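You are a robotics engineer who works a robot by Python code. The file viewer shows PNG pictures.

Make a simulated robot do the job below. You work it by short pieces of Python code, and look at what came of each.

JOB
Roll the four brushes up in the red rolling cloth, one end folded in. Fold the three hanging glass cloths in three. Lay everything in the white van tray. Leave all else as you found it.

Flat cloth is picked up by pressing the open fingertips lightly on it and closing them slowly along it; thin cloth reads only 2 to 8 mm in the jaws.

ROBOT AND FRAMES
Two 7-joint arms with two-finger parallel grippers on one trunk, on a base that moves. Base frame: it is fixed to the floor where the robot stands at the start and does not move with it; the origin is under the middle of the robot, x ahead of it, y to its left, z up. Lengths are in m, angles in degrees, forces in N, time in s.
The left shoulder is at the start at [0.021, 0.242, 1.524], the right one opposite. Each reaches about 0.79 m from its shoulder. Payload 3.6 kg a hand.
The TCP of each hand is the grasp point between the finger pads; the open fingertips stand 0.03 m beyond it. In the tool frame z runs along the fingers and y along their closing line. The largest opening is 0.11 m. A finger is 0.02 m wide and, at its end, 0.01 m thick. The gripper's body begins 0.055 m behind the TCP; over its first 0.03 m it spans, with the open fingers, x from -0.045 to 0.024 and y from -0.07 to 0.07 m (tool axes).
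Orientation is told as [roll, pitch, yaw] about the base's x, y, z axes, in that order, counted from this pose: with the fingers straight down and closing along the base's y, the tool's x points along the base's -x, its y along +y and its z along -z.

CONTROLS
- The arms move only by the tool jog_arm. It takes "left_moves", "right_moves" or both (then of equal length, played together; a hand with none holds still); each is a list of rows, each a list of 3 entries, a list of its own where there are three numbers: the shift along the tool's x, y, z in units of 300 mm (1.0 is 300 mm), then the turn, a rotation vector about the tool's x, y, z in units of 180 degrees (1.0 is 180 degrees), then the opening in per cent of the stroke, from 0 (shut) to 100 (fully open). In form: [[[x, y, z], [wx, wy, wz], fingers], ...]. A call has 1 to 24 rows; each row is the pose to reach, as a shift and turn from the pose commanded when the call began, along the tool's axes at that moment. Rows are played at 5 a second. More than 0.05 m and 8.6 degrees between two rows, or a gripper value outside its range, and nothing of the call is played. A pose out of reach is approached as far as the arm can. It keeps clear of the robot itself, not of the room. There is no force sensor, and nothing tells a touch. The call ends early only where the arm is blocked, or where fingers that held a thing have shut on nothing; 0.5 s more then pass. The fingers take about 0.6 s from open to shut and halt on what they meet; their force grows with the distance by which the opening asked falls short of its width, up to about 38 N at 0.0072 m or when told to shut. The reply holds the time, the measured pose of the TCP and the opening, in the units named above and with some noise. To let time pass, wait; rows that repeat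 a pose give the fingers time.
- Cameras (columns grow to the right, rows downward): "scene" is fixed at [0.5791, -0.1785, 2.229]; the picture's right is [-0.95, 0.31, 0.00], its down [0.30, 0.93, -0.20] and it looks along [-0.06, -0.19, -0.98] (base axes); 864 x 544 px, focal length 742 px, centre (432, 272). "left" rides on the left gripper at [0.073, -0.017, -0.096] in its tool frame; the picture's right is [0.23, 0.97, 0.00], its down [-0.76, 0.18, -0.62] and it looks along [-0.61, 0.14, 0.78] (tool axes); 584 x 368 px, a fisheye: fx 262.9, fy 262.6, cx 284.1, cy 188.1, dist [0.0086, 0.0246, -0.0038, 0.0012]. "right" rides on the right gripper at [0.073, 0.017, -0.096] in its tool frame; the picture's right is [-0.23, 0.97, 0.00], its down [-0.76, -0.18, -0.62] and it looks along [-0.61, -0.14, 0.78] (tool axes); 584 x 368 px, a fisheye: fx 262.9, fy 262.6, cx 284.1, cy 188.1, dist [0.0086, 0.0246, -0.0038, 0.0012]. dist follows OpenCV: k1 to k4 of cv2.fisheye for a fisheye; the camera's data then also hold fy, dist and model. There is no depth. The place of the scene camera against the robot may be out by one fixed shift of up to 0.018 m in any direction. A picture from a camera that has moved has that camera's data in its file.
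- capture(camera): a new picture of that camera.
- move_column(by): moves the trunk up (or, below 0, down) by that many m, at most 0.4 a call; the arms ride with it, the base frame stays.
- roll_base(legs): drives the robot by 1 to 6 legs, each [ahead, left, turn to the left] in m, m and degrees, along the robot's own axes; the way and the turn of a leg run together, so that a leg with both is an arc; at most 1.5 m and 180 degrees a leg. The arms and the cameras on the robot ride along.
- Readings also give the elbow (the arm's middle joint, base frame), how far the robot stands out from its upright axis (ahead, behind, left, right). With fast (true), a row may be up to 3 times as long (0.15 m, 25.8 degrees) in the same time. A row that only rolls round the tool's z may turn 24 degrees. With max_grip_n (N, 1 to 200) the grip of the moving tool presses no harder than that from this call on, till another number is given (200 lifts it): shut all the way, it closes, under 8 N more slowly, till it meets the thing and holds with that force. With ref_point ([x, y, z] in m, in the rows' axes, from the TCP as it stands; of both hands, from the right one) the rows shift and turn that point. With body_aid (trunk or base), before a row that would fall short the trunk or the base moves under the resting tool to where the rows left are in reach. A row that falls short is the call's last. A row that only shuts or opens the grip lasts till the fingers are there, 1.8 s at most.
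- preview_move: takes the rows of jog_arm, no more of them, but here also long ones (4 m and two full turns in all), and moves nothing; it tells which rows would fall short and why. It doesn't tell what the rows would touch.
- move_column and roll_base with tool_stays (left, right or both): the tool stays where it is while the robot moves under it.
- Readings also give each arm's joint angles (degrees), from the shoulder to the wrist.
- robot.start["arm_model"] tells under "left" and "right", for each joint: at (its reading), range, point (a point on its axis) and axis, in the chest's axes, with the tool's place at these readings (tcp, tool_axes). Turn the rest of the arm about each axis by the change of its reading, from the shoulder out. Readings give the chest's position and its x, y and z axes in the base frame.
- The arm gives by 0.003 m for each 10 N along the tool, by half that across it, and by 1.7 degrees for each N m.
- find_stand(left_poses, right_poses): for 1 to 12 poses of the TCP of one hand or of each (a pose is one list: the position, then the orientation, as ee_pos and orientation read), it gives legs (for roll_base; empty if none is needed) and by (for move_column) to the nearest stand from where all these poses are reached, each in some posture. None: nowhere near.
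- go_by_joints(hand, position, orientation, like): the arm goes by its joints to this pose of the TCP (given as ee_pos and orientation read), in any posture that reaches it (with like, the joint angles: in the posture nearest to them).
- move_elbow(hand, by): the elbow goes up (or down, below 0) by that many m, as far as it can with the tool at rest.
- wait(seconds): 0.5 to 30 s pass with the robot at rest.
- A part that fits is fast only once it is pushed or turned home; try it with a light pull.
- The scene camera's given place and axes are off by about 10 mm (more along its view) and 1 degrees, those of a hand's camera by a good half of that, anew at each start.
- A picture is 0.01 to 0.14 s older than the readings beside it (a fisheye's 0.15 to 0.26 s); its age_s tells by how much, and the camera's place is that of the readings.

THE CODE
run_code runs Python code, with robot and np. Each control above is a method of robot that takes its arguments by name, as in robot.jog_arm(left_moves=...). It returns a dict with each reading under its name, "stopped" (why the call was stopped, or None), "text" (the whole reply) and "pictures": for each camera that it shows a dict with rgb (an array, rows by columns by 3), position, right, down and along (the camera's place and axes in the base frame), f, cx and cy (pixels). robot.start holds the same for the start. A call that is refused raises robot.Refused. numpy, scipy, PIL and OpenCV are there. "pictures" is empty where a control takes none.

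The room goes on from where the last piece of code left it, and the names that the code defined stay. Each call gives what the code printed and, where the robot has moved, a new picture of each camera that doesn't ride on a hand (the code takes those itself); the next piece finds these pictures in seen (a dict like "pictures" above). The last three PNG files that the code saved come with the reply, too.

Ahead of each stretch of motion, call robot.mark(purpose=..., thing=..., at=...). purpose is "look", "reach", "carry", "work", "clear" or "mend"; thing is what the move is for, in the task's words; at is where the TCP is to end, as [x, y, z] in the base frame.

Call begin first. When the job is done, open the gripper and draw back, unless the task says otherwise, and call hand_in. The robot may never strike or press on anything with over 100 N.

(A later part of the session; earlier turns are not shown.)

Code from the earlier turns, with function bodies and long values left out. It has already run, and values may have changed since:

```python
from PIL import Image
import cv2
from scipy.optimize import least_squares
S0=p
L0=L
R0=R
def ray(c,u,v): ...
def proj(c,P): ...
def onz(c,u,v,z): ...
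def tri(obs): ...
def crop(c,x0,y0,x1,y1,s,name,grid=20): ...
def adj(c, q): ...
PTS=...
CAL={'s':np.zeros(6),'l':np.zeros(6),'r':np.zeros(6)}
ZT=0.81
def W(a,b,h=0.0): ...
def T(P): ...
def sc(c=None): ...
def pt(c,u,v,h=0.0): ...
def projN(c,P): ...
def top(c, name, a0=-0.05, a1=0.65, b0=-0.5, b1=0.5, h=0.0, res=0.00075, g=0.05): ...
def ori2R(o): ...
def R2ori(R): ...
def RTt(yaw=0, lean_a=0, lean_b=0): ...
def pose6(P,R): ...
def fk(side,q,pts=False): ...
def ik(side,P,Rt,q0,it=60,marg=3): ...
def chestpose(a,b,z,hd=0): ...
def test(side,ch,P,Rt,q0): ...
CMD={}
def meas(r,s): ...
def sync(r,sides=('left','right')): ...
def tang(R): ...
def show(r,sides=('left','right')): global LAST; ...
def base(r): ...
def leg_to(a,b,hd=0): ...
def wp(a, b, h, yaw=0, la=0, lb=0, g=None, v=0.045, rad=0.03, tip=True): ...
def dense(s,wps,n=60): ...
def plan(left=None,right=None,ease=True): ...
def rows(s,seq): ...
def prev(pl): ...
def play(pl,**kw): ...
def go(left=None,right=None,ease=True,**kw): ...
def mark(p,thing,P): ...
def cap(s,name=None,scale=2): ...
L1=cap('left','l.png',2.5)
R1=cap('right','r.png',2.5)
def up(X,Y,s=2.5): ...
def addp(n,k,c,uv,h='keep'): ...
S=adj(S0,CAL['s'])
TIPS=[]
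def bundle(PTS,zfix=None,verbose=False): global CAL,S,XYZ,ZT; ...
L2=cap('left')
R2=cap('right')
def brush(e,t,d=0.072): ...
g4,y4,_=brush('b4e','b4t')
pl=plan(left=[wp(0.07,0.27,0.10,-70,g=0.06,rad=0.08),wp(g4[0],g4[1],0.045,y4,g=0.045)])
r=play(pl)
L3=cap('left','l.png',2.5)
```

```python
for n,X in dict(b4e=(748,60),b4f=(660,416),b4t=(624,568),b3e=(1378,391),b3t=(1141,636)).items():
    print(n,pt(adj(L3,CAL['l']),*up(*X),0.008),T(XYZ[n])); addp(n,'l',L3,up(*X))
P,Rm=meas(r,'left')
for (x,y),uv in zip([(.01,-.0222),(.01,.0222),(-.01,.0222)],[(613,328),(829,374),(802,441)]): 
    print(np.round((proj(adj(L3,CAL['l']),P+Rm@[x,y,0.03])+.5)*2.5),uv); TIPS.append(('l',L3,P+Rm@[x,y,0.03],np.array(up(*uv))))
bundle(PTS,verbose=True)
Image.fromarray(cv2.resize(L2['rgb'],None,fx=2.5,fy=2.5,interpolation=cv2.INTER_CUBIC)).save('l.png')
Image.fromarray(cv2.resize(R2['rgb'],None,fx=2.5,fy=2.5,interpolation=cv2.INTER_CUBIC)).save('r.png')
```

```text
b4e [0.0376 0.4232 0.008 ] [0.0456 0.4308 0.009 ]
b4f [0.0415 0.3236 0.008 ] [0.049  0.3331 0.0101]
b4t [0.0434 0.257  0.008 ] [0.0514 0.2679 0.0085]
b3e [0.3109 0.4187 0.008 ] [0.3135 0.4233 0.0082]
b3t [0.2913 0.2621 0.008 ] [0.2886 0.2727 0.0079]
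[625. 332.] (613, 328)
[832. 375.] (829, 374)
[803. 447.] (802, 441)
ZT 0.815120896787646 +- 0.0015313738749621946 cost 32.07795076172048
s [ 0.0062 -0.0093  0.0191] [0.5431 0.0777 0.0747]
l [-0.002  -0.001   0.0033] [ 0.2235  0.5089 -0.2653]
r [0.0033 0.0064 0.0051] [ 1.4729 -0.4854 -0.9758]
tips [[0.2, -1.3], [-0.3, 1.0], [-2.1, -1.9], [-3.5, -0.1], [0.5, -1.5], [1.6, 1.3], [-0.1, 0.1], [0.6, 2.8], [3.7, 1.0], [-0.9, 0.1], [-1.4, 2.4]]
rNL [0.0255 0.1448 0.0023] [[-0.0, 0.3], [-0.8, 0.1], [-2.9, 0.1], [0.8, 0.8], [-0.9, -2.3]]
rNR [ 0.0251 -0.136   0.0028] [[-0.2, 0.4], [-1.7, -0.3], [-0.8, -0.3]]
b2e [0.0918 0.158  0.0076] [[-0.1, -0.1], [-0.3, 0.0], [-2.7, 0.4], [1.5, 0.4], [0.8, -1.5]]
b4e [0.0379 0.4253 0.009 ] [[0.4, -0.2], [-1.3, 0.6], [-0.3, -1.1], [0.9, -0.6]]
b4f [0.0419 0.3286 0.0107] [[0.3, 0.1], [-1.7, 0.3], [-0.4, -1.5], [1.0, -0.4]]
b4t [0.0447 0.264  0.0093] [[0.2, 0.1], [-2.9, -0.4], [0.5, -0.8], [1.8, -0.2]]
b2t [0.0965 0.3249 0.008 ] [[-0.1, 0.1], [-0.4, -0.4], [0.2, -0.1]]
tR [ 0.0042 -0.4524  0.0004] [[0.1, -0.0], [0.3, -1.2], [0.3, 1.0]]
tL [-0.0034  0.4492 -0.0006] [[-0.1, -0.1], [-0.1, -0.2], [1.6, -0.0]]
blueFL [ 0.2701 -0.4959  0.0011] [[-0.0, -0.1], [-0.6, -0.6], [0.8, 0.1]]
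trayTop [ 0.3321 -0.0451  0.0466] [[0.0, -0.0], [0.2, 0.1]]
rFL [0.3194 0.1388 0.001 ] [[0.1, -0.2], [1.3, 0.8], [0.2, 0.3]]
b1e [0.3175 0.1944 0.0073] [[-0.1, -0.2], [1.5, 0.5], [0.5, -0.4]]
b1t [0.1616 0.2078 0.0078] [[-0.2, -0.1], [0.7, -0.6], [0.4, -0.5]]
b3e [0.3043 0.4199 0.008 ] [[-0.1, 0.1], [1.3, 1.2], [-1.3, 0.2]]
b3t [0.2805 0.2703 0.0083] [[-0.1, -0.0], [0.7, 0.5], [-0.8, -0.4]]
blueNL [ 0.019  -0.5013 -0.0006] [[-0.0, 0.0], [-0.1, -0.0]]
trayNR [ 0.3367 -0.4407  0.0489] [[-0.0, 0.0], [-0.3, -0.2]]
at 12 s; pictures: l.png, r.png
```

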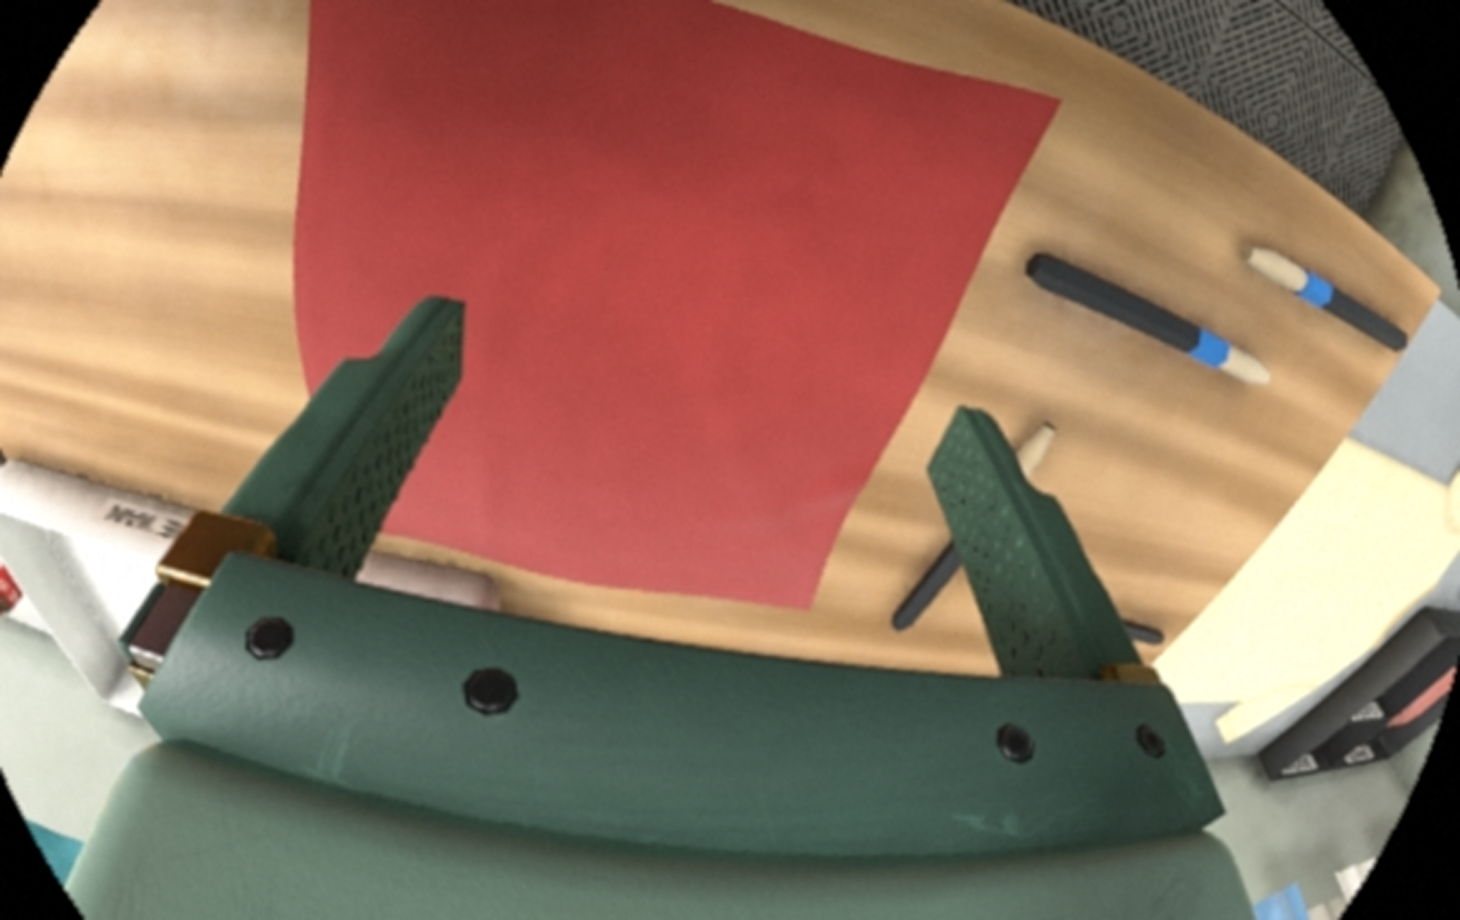

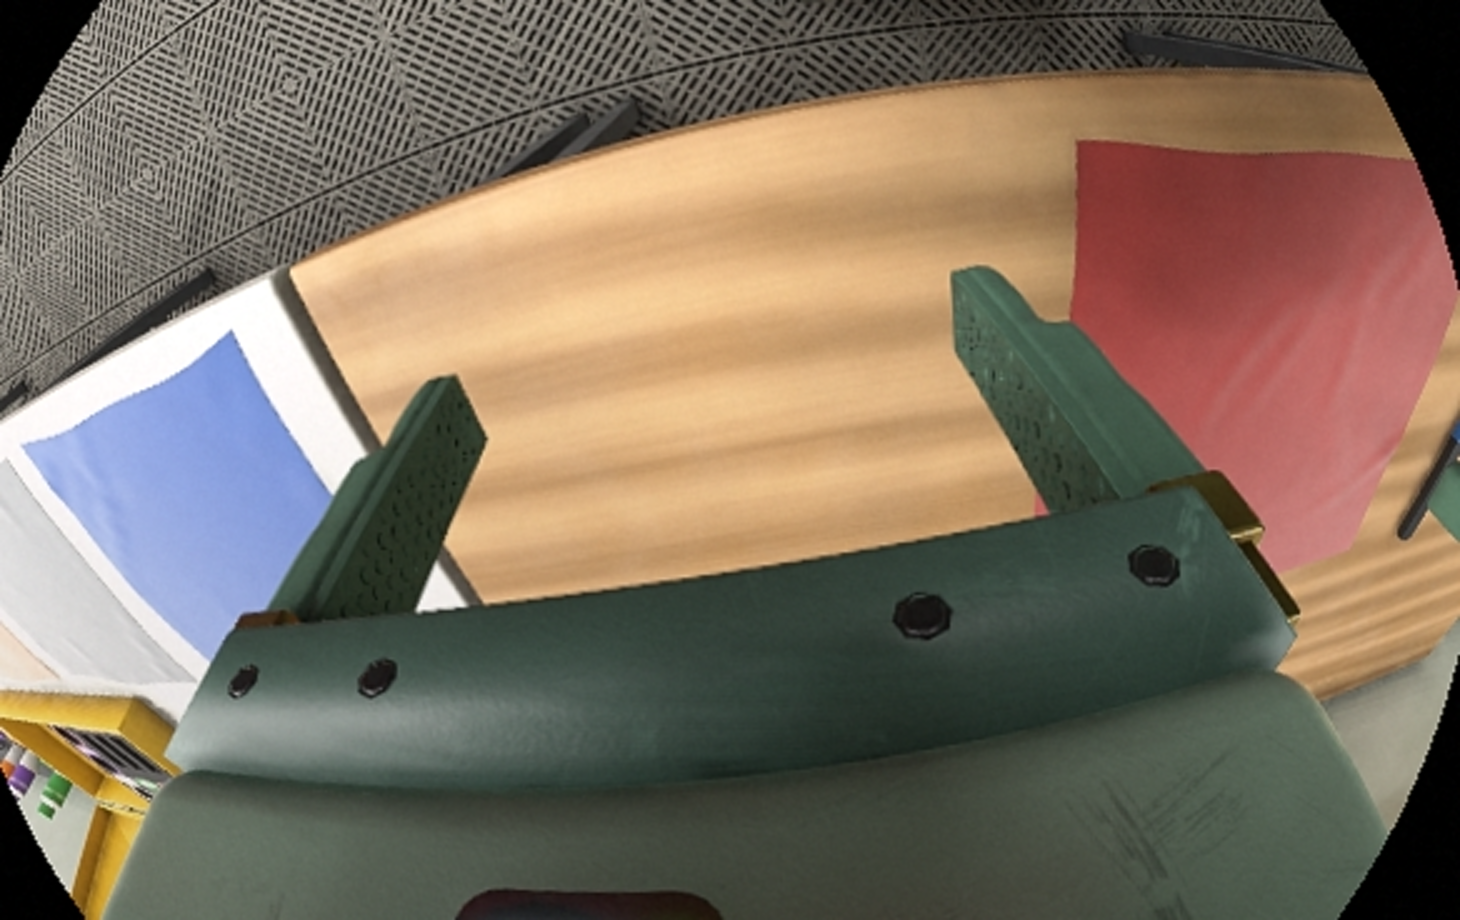

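```python
for n,X in dict(rNL=(1061,99),rFL=(810,608),b2e=(1027,264),b2t=(1268,379),b4t=(1246,257),b4e=(1406,345),b1t=(1051,425),b1e=(897,628),b3e=(1163,637),tL=(1439,290)).items(): addp(n,'l',L2,up(*X))
for n,X in dict(rNR=(1077,141),rFL=(1350,550),tR=(291,268),b1e=(1404,538),blueNL=(232,330)).items(): addp(n,'r',R2,up(*X))
CAMT={'l':dict(position=np.array([.073,-.017,-.096])),'r':dict(position=np.array([.073,.017,-.096]))}
for k,c,s in (('l',L0,'left'),('r',R0,'right')):
    P,Rm=meas(robot.start,s); d=dict(c)
    d['position']=Rm.T@(c['position']-P)
    for ax in ('right','down','along'): d[ax]=Rm.T@c[ax]
    CAMT[k]=d; print(k,d['position'],d['along'])
TP=[('l',x,y,up(*uv)) for (x,y),uv in zip([(x,y) for y in(-.055,.055) for x in (.01,-.01)],[(464,303),(461,378),(959,408),(928,470)])]+\
   [('r',x,y,up(*uv)) for (x,y),uv in zip([(x,y) for y in(-.055,.055) for x in (.01,-.01)],[(457,376),(487,439),(951,273),(953,350)])]+\
   [('l',x,y,up(*uv)) for (x,y),uv in zip([(.01,-.0222),(.01,.0222),(-.01,.0222)],[(613,328),(829,374),(802,441)])]
def bundle(PTS,zfix=None,verbose=False):
    global CAL,ZT,XYZ,S
    names=list(PTS); views=list({id(c):c for n in names for k,c,u,v in PTS[n][1] if k!='s'}); nv=len(views); o=22+6*nv
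    x0=np.r_[CAL['s'],CAL['l'],CAL['r'],ZT,np.zeros(3+6*nv),np.concatenate([tri([(adj(c,CAL[k]),u,v) for k,c,u,v in PTS[n][1]])[0] if len(PTS[n][1])>1 else onz(PTS[n][1][0][1],*PTS[n][1][0][2:],ZT) for n in names])]
    sig={'s':np.r_[.012,.012,.018,np.radians([.7,.7,.7])],'l':np.r_[.003,.003,.005,np.radians([.45,.45,.45])]}; sig['r']=sig['l']
    sv=np.r_[.002,.002,.002,np.radians([.2,.2,.2])]
    def f(x):
        q={'s':x[:6],'l':x[6:12],'r':x[12:18]}; zt=x[18]; res=[q[k]/sig[k] for k in q]; ch={}
        e=x[19:22]; res.append(e/0.0015); res.append((x[22:o].reshape(-1,6)/sv).ravel())
        def A(k,c):
            if id(c) not in ch:
                j=22+6*views.index(id(c)) if k!='s' else None
                ch[id(c)]=adj(c,q[k]+(x[j:j+6] if j else 0))
            return ch[id(c)]
        if zfix is not None: res.append([(zt-zfix)/0.0015])
        ct={k:adj(CAMT[k],q[k]) for k in 'lr'}
        for k,tx,ty,uv in TP: res.append((proj(ct[k],[tx+np.sign(tx)*e[0],ty+np.sign(ty)*e[1],0.03+e[2]])-uv)/0.8)
        for i,n in enumerate(names):
            P=x[o+3*i:o+3+3*i]; h,obs=PTS[n]
            if h is not None: res.append([(P[2]-zt-h)/0.0015])
            for k,c,u,v in obs: res.append((proj(A(k,c),P)-[u,v])/(0.5 if k=='s' else 0.9))
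        return np.concatenate(res)
    s=least_squares(f,x0,loss='soft_l1',x_scale=0.01); x=s.x
    CAL={'s':x[:6],'l':x[6:12],'r':x[12:18]}; ZT=x[18]; S=adj(S0,CAL['s'])
    XYZ={n:x[o+3*i:o+3+3*i] for i,n in enumerate(names)}
    cov=np.linalg.pinv(s.jac.T@s.jac)
    print('ZT',ZT,'+-',np.sqrt(cov[18,18]),'cost',s.cost,'tip e',x[19:22])
    for k in CAL: print(k,CAL[k][:3],np.degrees(CAL[k][3:]))
    print(np.round(x[22:o].reshape(-1,6)*[1000,1000,1000,57.3,57.3,57.3],1))
    if verbose:
        for n in names: print(n,T(XYZ[n]))
bundle(PTS,verbose=True)
for n,X in dict(b4e=(748,60),b4f=(660,416),b4t=(624,568)).items(): print(n,pt(adj(L3,CAL['l']),*up(*X),0.008))
```

```text
l [ 0.073  -0.0165 -0.095 ] [-0.6075  0.1437  0.7812]
r [ 0.0717  0.0161 -0.0958] [-0.6075 -0.1406  0.7818]
ZT 0.8209478998807469 +- 0.002378861248342089 cost 32.83697217373084 tip e [-0.0006  0.0014 -0.0002]
s [ 0.0063 -0.0014  0.0241] [0.7408 0.136  0.1538]
l [-0.0019 -0.0022  0.0013] [-0.3524  0.2173 -0.3009]
r [0.0035 0.0064 0.0021] [ 1.0225 -0.2077 -0.7092]
[[ 0.2  0.6  0.5 -0.   0.1 -0. ]
 [-2.4 -0.4  1.   0.  -0.1  0. ]
 [ 6.3 -0.5 -1.6 -0.   0.2 -0. ]
 [ 0.6 -2.3 -0.5  0.1  0.2 -0.2]
 [-0.6  1.7  0.3 -0.1 -0.1  0. ]
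 [-2.6 -0.2 -0.1  0.  -0.2 -0.1]
 [ 1.7  0.3 -0.3 -0.   0.   0.1]]
rNL [0.0243 0.1477 0.0024]
rNR [ 0.0236 -0.132   0.0018]
b2e [0.0904 0.1604 0.0074]
b4e [0.0381 0.4261 0.01  ]
b4f [0.0418 0.331  0.0102]
b4t [0.0445 0.2665 0.0087]
b2t [0.0951 0.3266 0.0094]
tR [ 0.0023 -0.4452 -0.    ]
tL [-0.003   0.4495 -0.0012]
blueFL [ 0.2665 -0.4898 -0.0002]
trayTop [ 0.3279 -0.0401  0.0492]
rFL [0.3159 0.1419 0.0014]
b1e [0.3141 0.1972 0.0084]
b1t [0.1592 0.2108 0.008 ]
b3e [0.301  0.4207 0.0071]
b3t [0.2775 0.2726 0.0082]
blueNL [ 0.0173 -0.4927  0.001 ]
trayNR [ 0.3327 -0.4331  0.0494]
b4e [0.0366 0.4254 0.008 ]
b4f [0.0402 0.3294 0.008 ]
b4t [0.0419 0.2657 0.008 ]
at 12 s; pictures: none, as the robot has not moved
```

```python
ZT=0.818
pl=plan(left=[wp(0.0395,0.354,0.010,-88,g=0.036,v=0.02,rad=0),wp(0.0395,0.354,-0.003,-88,v=0.007)],ease=False)
mark('reach','brush',pl['left'][-1][0])
r=play(pl); print(r['text'])
L4=cap('left','l.png',2.5)
```

```text
left T [0.0391 0.354  0.0326] ang [-88.  -0.  -0.] w 0.0357 | meas-cmd mm [-0.4 -0.   5.6] deg [0. 0. 0.] q [-5, 51, -23, 122, 73, -105, -16]
time: 12.7
left_ee_pos: [0.5371, -0.1069, 0.8506]
left_orientation: [0.0, 0.0, -109.4]
left_width: 0.0357
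left_joint angles: [-5.3, 51.4, -23.2, 122.5, 73.3, -105.2, -15.9]
left_elbow: [0.38, 0.1331, 1.0781]
right_ee_pos: [0.3054, -0.6867, 0.9555]
right_orientation: [0.2, -0.5, -21.5]
right_width: 0.1099
right_joint angles: [-6.6, 35.2, 0.7, 138.0, 146.7, 163.2, 135.1]
right_elbow: [0.0398, -0.701, 1.0279]
left joints allow a turn about the tool's z of: [160.0, -220.0]
trunk travel left (down, up): [-0.397, 0.366]
robot x, y, heading: [0.1696, -0.2961, -21.2]
stands out: [0.33, 0.3, 0.56, 0.5]
chest position: [0.1925, -0.3079, 1.2848]
chest axes: [[0.9284, -0.3643, -0.0732], [0.3652, 0.9309, 0.0001], [0.0681, -0.0268, 0.9973]]
at 13 s; pictures: scene, l.png
```

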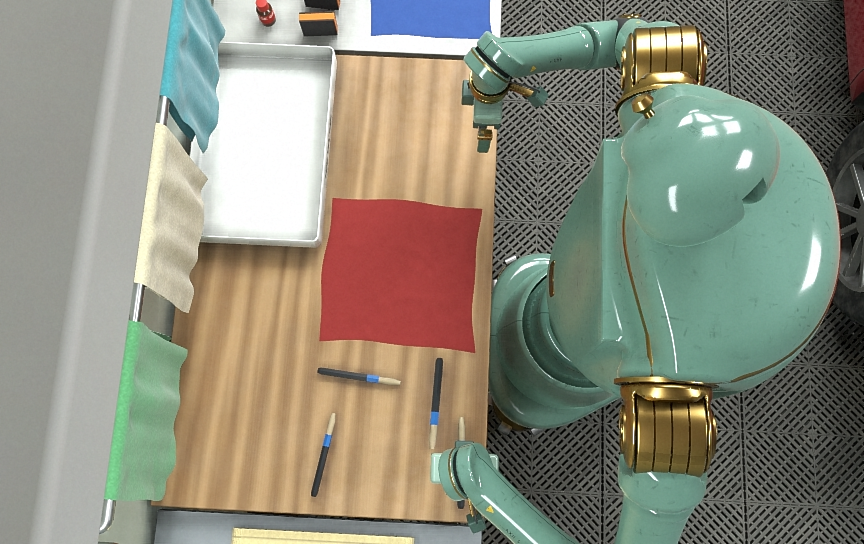

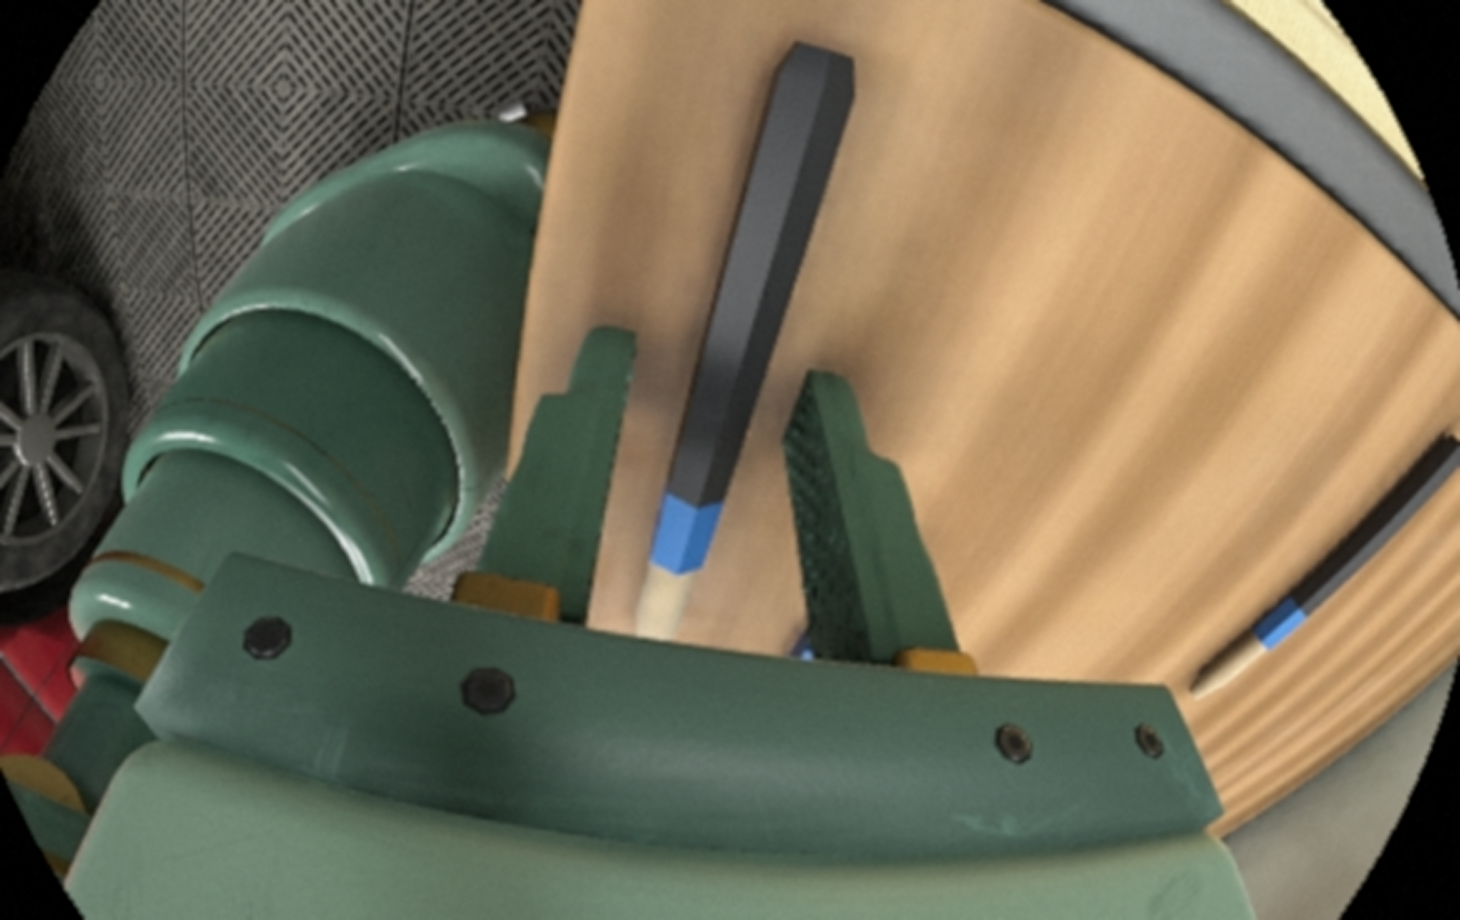

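```python
bundle(PTS,zfix=0.8206,verbose=True); ZT=0.8206
def outline(c,col='red',h=0.002,**kw):
    raw,A,B=top(c,None,h=h,res=0.0005,**kw); x=raw.astype(int)
    m={'red':(x[...,0]>1.75*x[...,1])&(x[...,0]>70)}[col].astype(np.uint8)
    return m,A,B
m,A,B=outline(S,a0=-0.02,a1=0.36,b0=-0.2,b1=0.2)
for b in [-0.12,-0.08,-0.04,0,0.04,0.08,0.12]:
    j=np.argmin(abs(B-b)); i=np.where(m[:,j])[0]; print('b',b,'a',round(A[i].min(),4),round(A[i].max(),4))
for a in [0.04,0.08,0.12,0.16,0.2,0.24,0.28,0.31]:
    i=np.argmin(abs(A-a)); j=np.where(m[i])[0]; print('a',a,'b',round(B[j].min(),4),round(B[j].max(),4))
def hold(s,g,n=1): return {s:[(CMD[s][0],CMD[s][1],g)]*n}
mark('reach','brush',wp(0.0395,0.354,0.0015,-88)['P'])
w=wp(0.0395,0.354,0.0015,-88)
r=play({'left':[(w['P'],w['R'],0.026),(w['P'],w['R'],0.0)]},max_grip_n=16)
L5=cap('left','l.png',2)
```

```text
ZT 0.8206991877297158 +- 0.0012713925568362604 cost 32.84462414496442 tip e [-0.0006  0.0014 -0.0001]
s [ 0.0063 -0.0013  0.0241] [0.7439 0.1355 0.1548]
l [-0.0019 -0.0023  0.0014] [-0.347   0.2151 -0.3016]
r [0.0035 0.0064 0.0022] [ 1.0262 -0.2107 -0.7097]
[[ 0.2  0.6  0.5 -0.   0.1 -0. ]
 [-2.4 -0.5  1.   0.  -0.1  0. ]
 [ 6.3 -0.5 -1.6 -0.   0.2 -0. ]
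 [ 0.5 -2.3 -0.4  0.1  0.2 -0.2]
 [-0.6  1.7  0.3 -0.1 -0.1  0. ]
 [-2.6 -0.2 -0.1  0.  -0.2 -0.1]
 [ 1.8  0.2 -0.3 -0.   0.   0.1]]
rNL [0.0243 0.1477 0.0024]
rNR [ 0.0236 -0.1321  0.0018]
b2e [0.0904 0.1604 0.0074]
b4e [0.0382 0.4262 0.01  ]
b4f [0.0418 0.331  0.0103]
b4t [0.0445 0.2665 0.0088]
b2t [0.0952 0.3266 0.0094]
tR [ 0.0023 -0.4453 -0.    ]
tL [-0.003   0.4496 -0.0012]
blueFL [ 0.2666 -0.4899 -0.0001]
trayTop [ 0.328  -0.0401  0.0492]
rFL [0.316  0.1419 0.0014]
b1e [0.3142 0.1972 0.0084]
b1t [0.1593 0.2108 0.008 ]
b3e [0.3011 0.4207 0.0071]
b3t [0.2776 0.2726 0.0082]
blueNL [ 0.0173 -0.4929  0.001 ]
trayNR [ 0.3328 -0.4332  0.0495]
b -0.12 a 0.025 0.3145
b -0.08 a 0.0305 0.314
b -0.04 a 0.0325 0.3185
b 0 a 0.0325 0.323
b 0.04 a 0.0345 0.321
b 0.08 a 0.0345 0.317
b 0.12 a 0.0295 0.3165
a 0.04 b -0.1315 0.146
a 0.08 b -0.1315 0.1425
a 0.12 b -0.134 0.1415
a 0.16 b -0.1395 0.141
a 0.2 b -0.141 0.138
a 0.24 b -0.138 0.1355
a 0.28 b -0.1365 0.1375
a 0.31 b -0.137 0.1415
left T [0.0389 0.3532 0.0312] ang [-88.   -0.1  -0.1] w 0.014 | meas-cmd mm [-0.6 -0.8 -0.3] deg [-0.1  0.1 -0. ] q [-5, 52, -23, 123, 74, -105, -15]
at 15 s; pictures: scene, l.png
```

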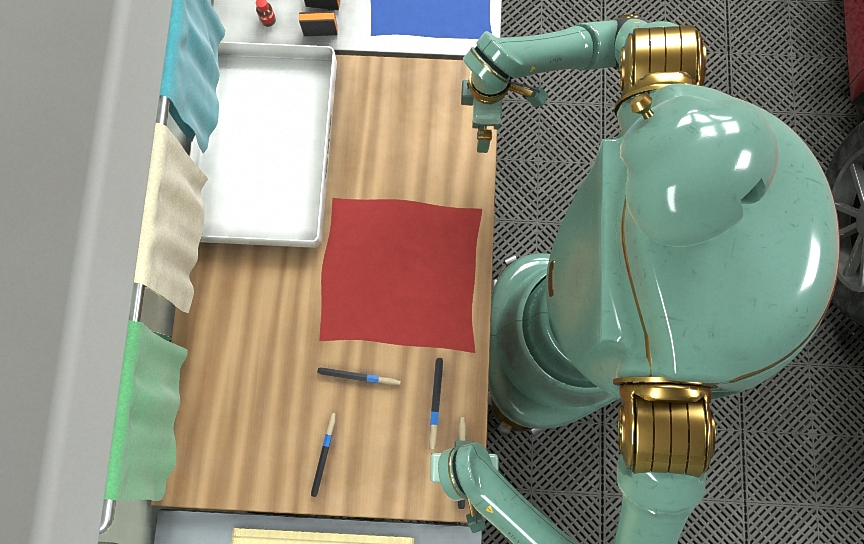

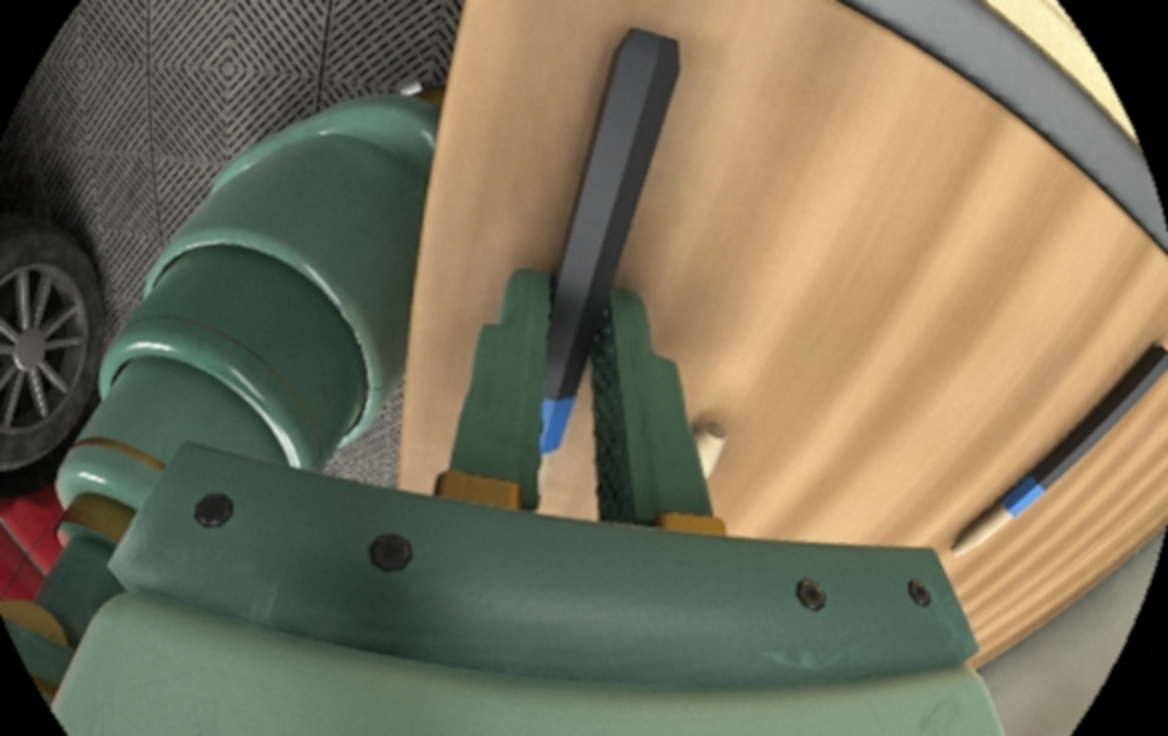

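```python
aA=0.110; bG=-0.020
pl=plan(left=[wp(0.045,0.345,0.055,-88,rad=0.04),wp(aA,bG+0.01,0.055,-90,rad=0.04),wp(aA,bG,0.015,-90,v=0.03,rad=0),wp(aA,bG,0.004,-90,v=0.01)])
prev(pl); mark('carry','brush',pl['left'][-1][0]); r=play(pl)
La=cap('left','a.png',2)
g3,y3,_=brush('b3e','b3t')
mark('clear','brush',pl['left'][-1][0]); r=play(hold('left',0.026,1))
pl=plan(left=[wp(aA,bG,0.055,-90,g=0.03,rad=0.035),wp(g3[0]-0.005,g3[1]-0.01,0.06,y3,g=0.036,rad=0.03),wp(g3[0],g3[1],0.03,y3,v=0.03)])
prev(pl); mark('reach','brush',pl['left'][-1][0]); r=play(pl)
Lb=cap('left','l.png',2)
def findblue(c,near,h=0.008,rad=0.03):
    raw,A,B=top(adj(c,CAL['l']),None,a0=near[0]-0.12,a1=near[0]+0.12,b0=near[1]-0.12,b1=near[1]+0.12,h=h,res=0.0004,g=0)
def toph(c,k,name,ctr,half=0.12,h=0.008,g=0.02): 
    return top(adj(c,CAL[k]),name,a0=ctr[0]-half,a1=ctr[0]+half,b0=ctr[1]-half,b1=ctr[1]+half,h=h,res=half/450,g=g)
toph(Lb,'l','b.png',g3); print(g3,y3)
```

```text
rows 13 preview: every row is in reach
left T [ 0.1096 -0.0209  0.034 ] ang [-90.2  -0.1  -0.3] w 0.014 | meas-cmd mm [-0.4 -0.9  0. ] deg [-0.3  0.1 -0.2] q [36, -3, -65, 84, 70, -123, 19]
left T [ 0.11   -0.0212  0.0336] ang [-90.2  -0.2   0.2] w 0.0259 | meas-cmd mm [ 0.  -1.2 -0.4] deg [ 0.2  0.2 -0.2] q [36, -3, -65, 83, 70, -124, 20]
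rows 12 preview: every row is in reach
left T [0.2904 0.349  0.0592] ang [-98.9  -0.3  -0.1] w 0.036 | meas-cmd mm [ 0.6 -0.6 -0.8] deg [-0.1  0.3  0.1] q [43, 28, -34, 69, 79, -114, -44]
[0.2898 0.3496] -99.01897766677672
at 21 s; pictures: scene, a.png, l.png, b.png
```

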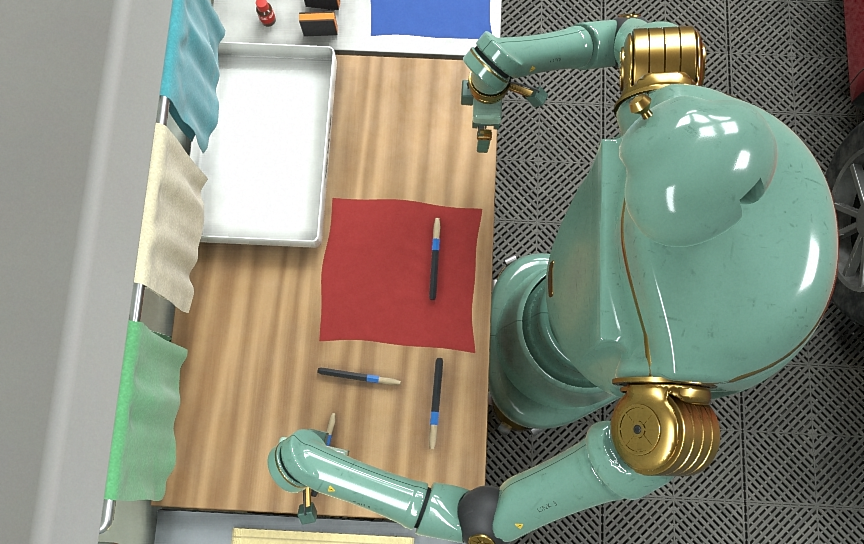

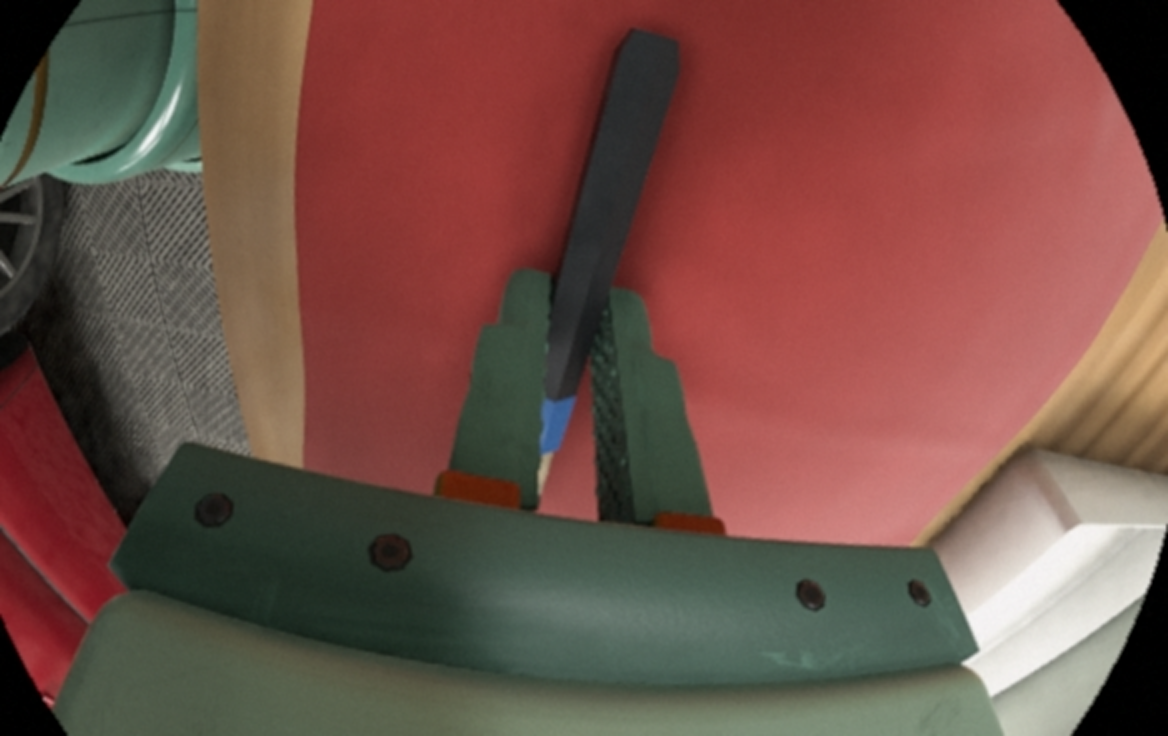

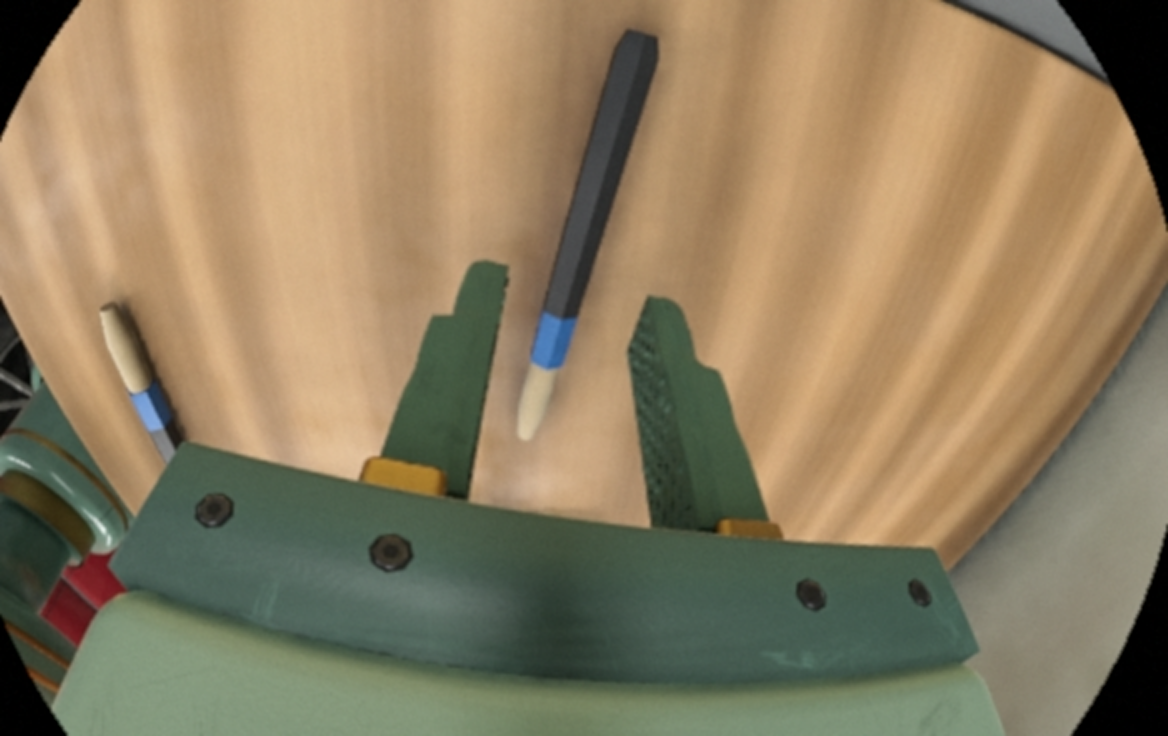

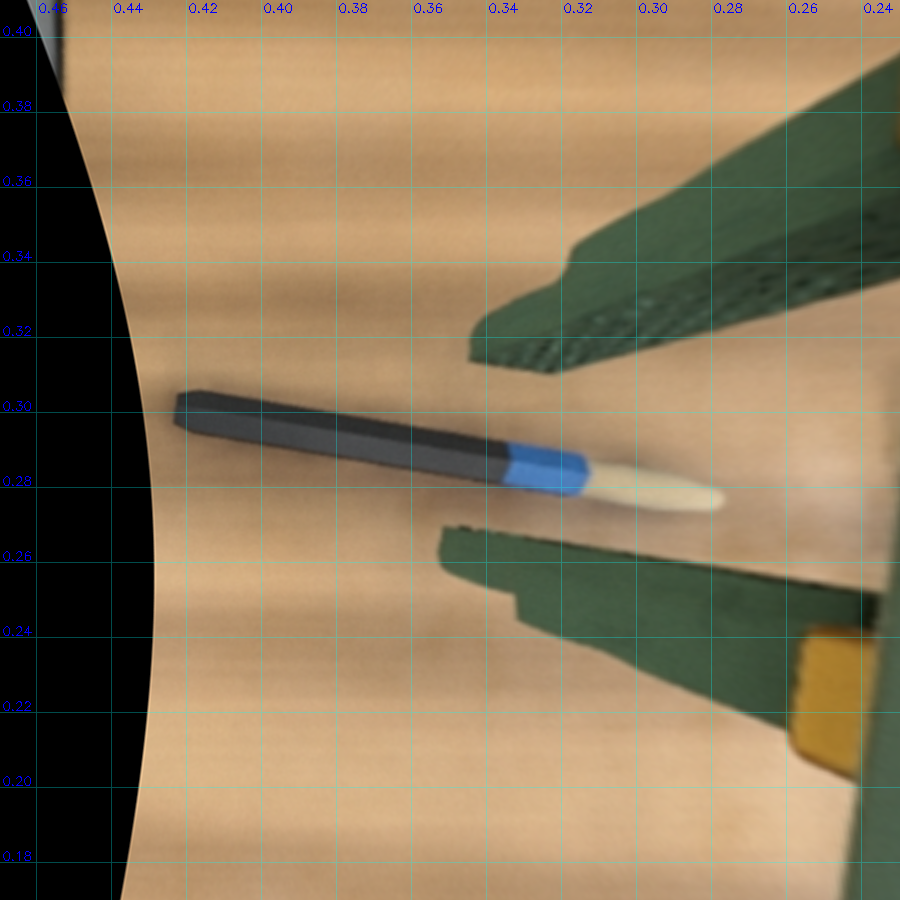

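```python
def grab(a,b,yaw,g=0.03):
    pl=plan(left=[wp(a,b,0.008,yaw,g=g,v=0.02,rad=0),wp(a,b,0.0015,yaw,g=0.026,v=0.01)],ease=False)
    pl['left'].append((pl['left'][-1][0],pl['left'][-1][1],0.0))
    mark('reach','brush',pl['left'][-1][0]); return play(pl,max_grip_n=16)
r=grab(0.2895,0.352,-99.2)
assert r['left_width']>0.008
aB=0.1358
pl=plan(left=[wp(0.285,0.34,0.055,-98,rad=0.04),wp(aB+0.002,bG+0.01,0.055,-90,rad=0.035),wp(aB,bG,0.02,-90,v=0.03,rad=0),wp(aB,bG,0.004,-90,v=0.012)])
mark('carry','brush',pl['left'][-1][0]); r=play(pl)
La=cap('left','a.png',2)
```

```text
left T [0.2892 0.3515 0.0302] ang [-99.2  -0.2  -0.1] w 0.0123 | meas-cmd mm [-0.3 -0.5 -1.3] deg [-0.1  0.2 -0. ] q [42, 27, -35, 64, 75, -107, -50]
left T [ 0.1354 -0.0207  0.0332] ang [-90.3  -0.2   0. ] w 0.0119 | meas-cmd mm [-0.4 -0.7 -0.8] deg [ 0.   0.2 -0.3] q [37, -5, -62, 78, 69, -121, 14]
at 26 s; pictures: scene, a.png
```

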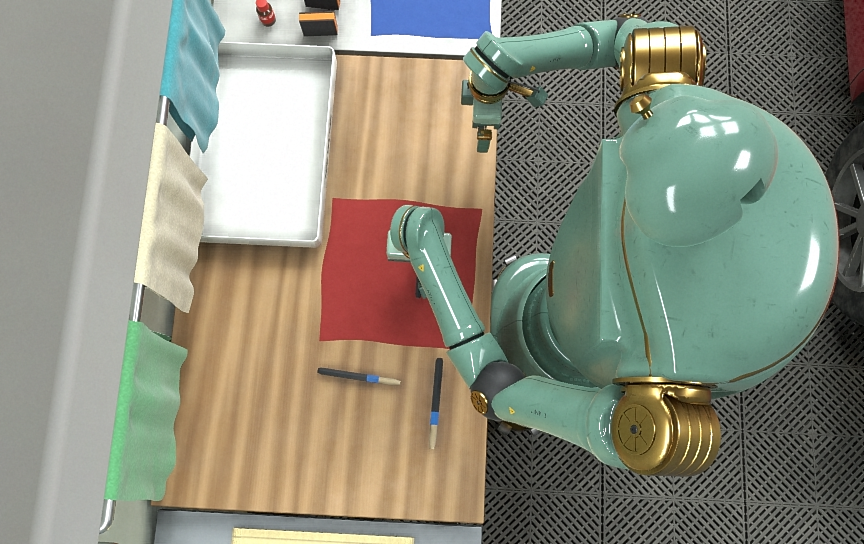

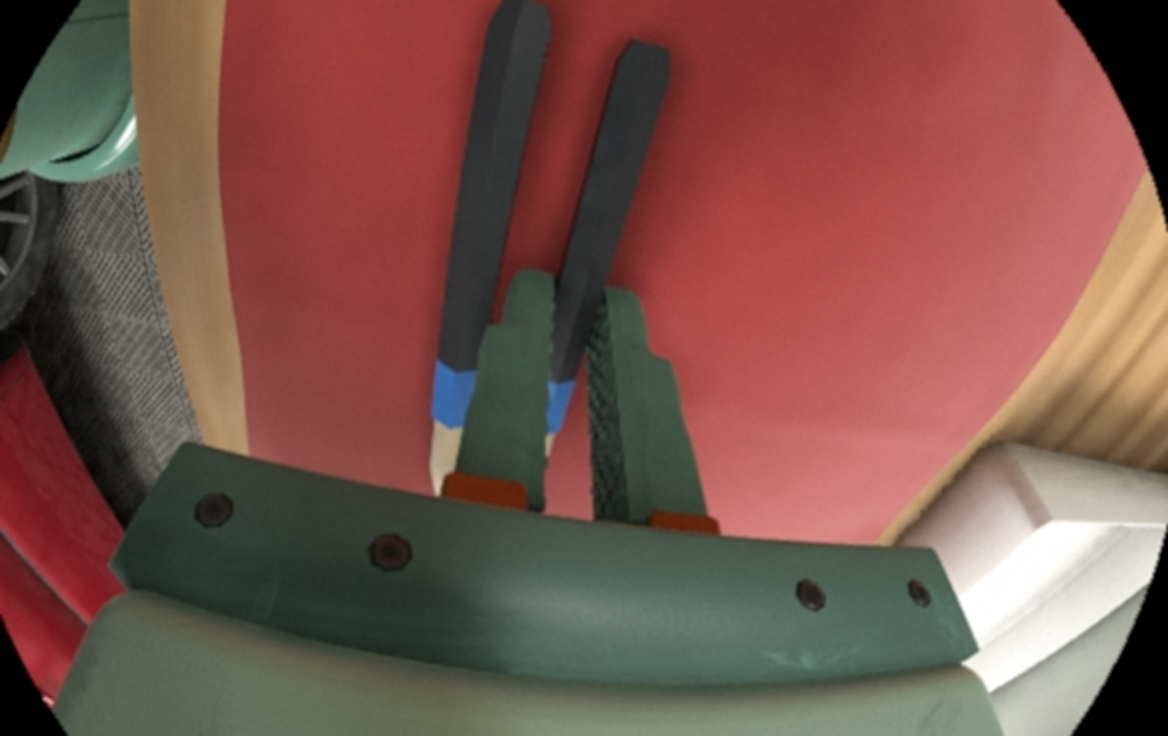

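```python
g2,y2,_=brush('b2e','b2t'); y2-=180; print(g2,y2)
mark('clear','brush',CMD['left'][0]); r=play(hold('left',0.0165,1))
pl=plan(left=[wp(aB,bG,0.05,-90,g=0.0175,v=0.03,rad=0.025),wp(g2[0]+0.002,g2[1]-0.005,0.055,y2,g=0.036,rad=0.03),wp(g2[0],g2[1],0.025,y2,v=0.03)])
mark('reach','brush',pl['left'][-1][0]); r=play(pl)
Lb=cap('left'); toph(Lb,'l','b.png',g2)
def seg(c,name,ctr,half=0.14,h=0.008,g=0.02): return top(sc(c),name,a0=ctr[0]-half,a1=ctr[0]+half,b0=ctr[1]-half,b1=ctr[1]+half,h=h,res=half/450,g=g)
seg(seen['scene'],'a.png',(0.13,0))
```

```text
[0.0925 0.2323] -91.6341891009014
left T [ 0.1361 -0.0211  0.034 ] ang [-90.3  -0.2   0. ] w 0.0161 | meas-cmd mm [ 0.3 -1.1  0. ] deg [ 0.   0.2 -0.3] q [37, -5, -62, 78, 69, -121, 14]
left T [0.0925 0.2321 0.0547] ang [-91.6  -0.3   0. ] w 0.0371 | meas-cmd mm [-0.  -0.2 -0.3] deg [0.  0.3 0. ] q [18, 34, -41, 118, 82, -129, 5]
at 29 s; pictures: scene, b.png, a.png
```

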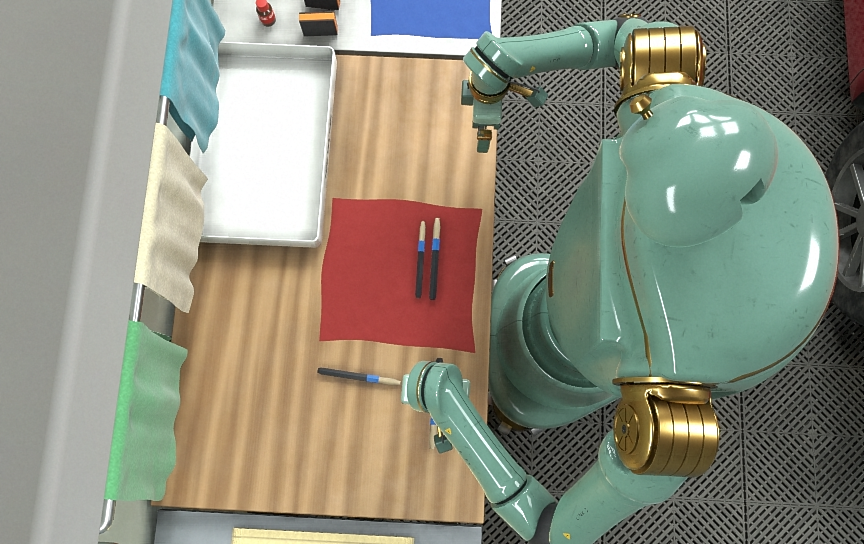

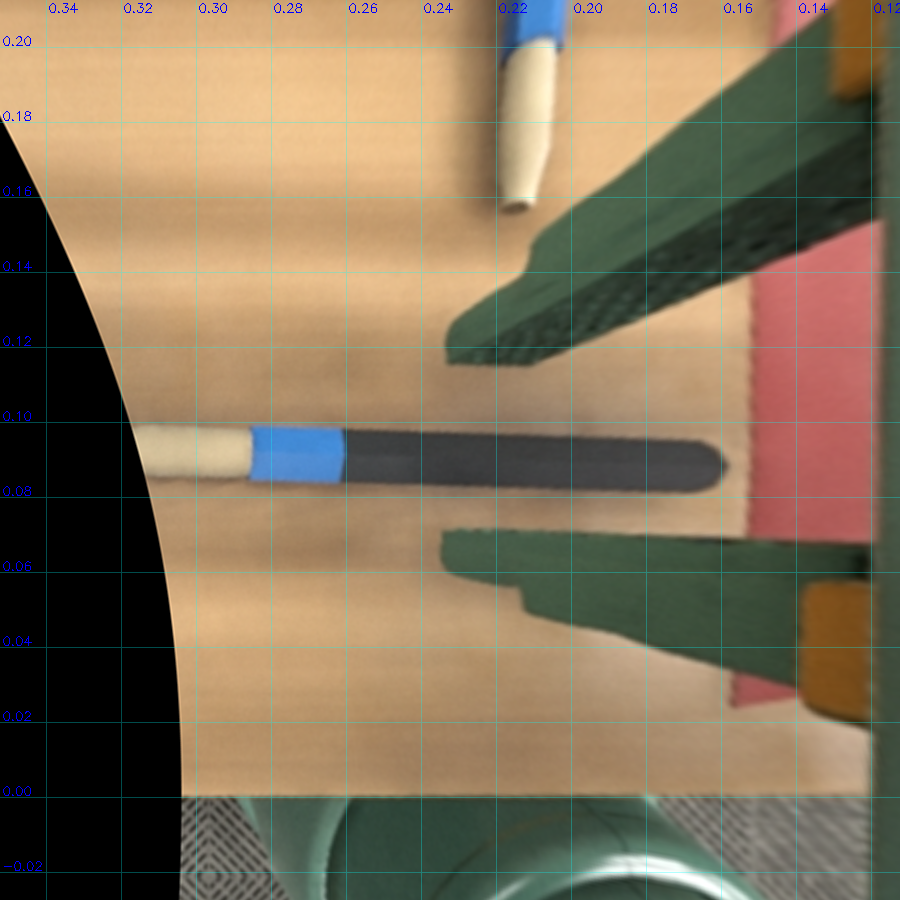

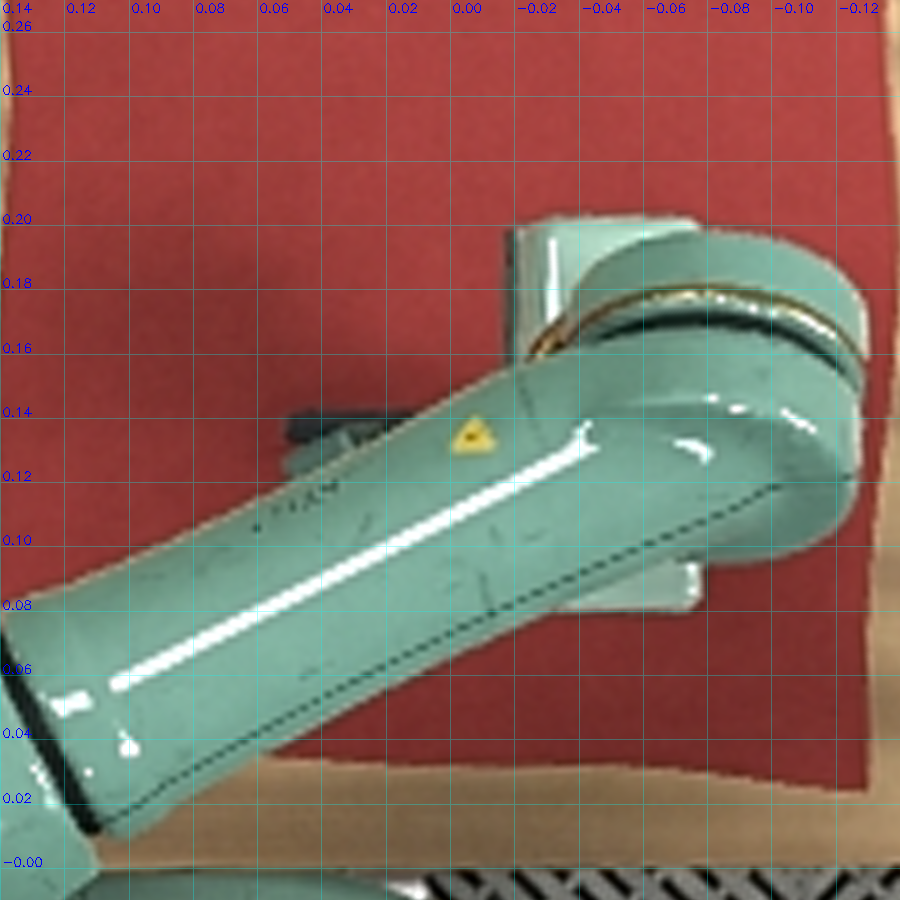

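```python
S2=cap('scene'); seg(S2,'b.png',(0.13,0))
r=grab(0.0905,0.2315,-91.7)
assert r['left_width']>0.008
aC=0.1235
pl=plan(left=[wp(0.095,0.22,0.05,-105,rad=0.03),wp(0.12,0.11,0.065,-185,rad=0.06),wp(aC,bG+0.003,0.05,-262,rad=0.02),wp(aC,bG,0.022,-270,v=0.02)])
prev(pl); mark('carry','brush',pl['left'][-1][0]); r=play(pl)
La=cap('left','l.png',2); toph(La,'l','a.png',(0.125,-0.02),0.1)
```

```text
left T [0.0902 0.2304 0.0314] ang [-91.6   0.    0.1] w 0.015 | meas-cmd mm [-0.3 -1.1 -0.1] deg [ 0.1 -0.   0.1] q [16, 33, -42, 115, 75, -124, 0]
rows 24 preview: every row is in reach
left T [ 0.1237 -0.0206  0.0513] ang [90.  -0.1 -0.1] w 0.015 | meas-cmd mm [ 0.2 -0.6 -0.7] deg [-0.1  0.1 -0. ] q [40, -2, -67, 84, 76, -124, -158]
at 36 s; pictures: scene, b.png, l.png, a.png
```

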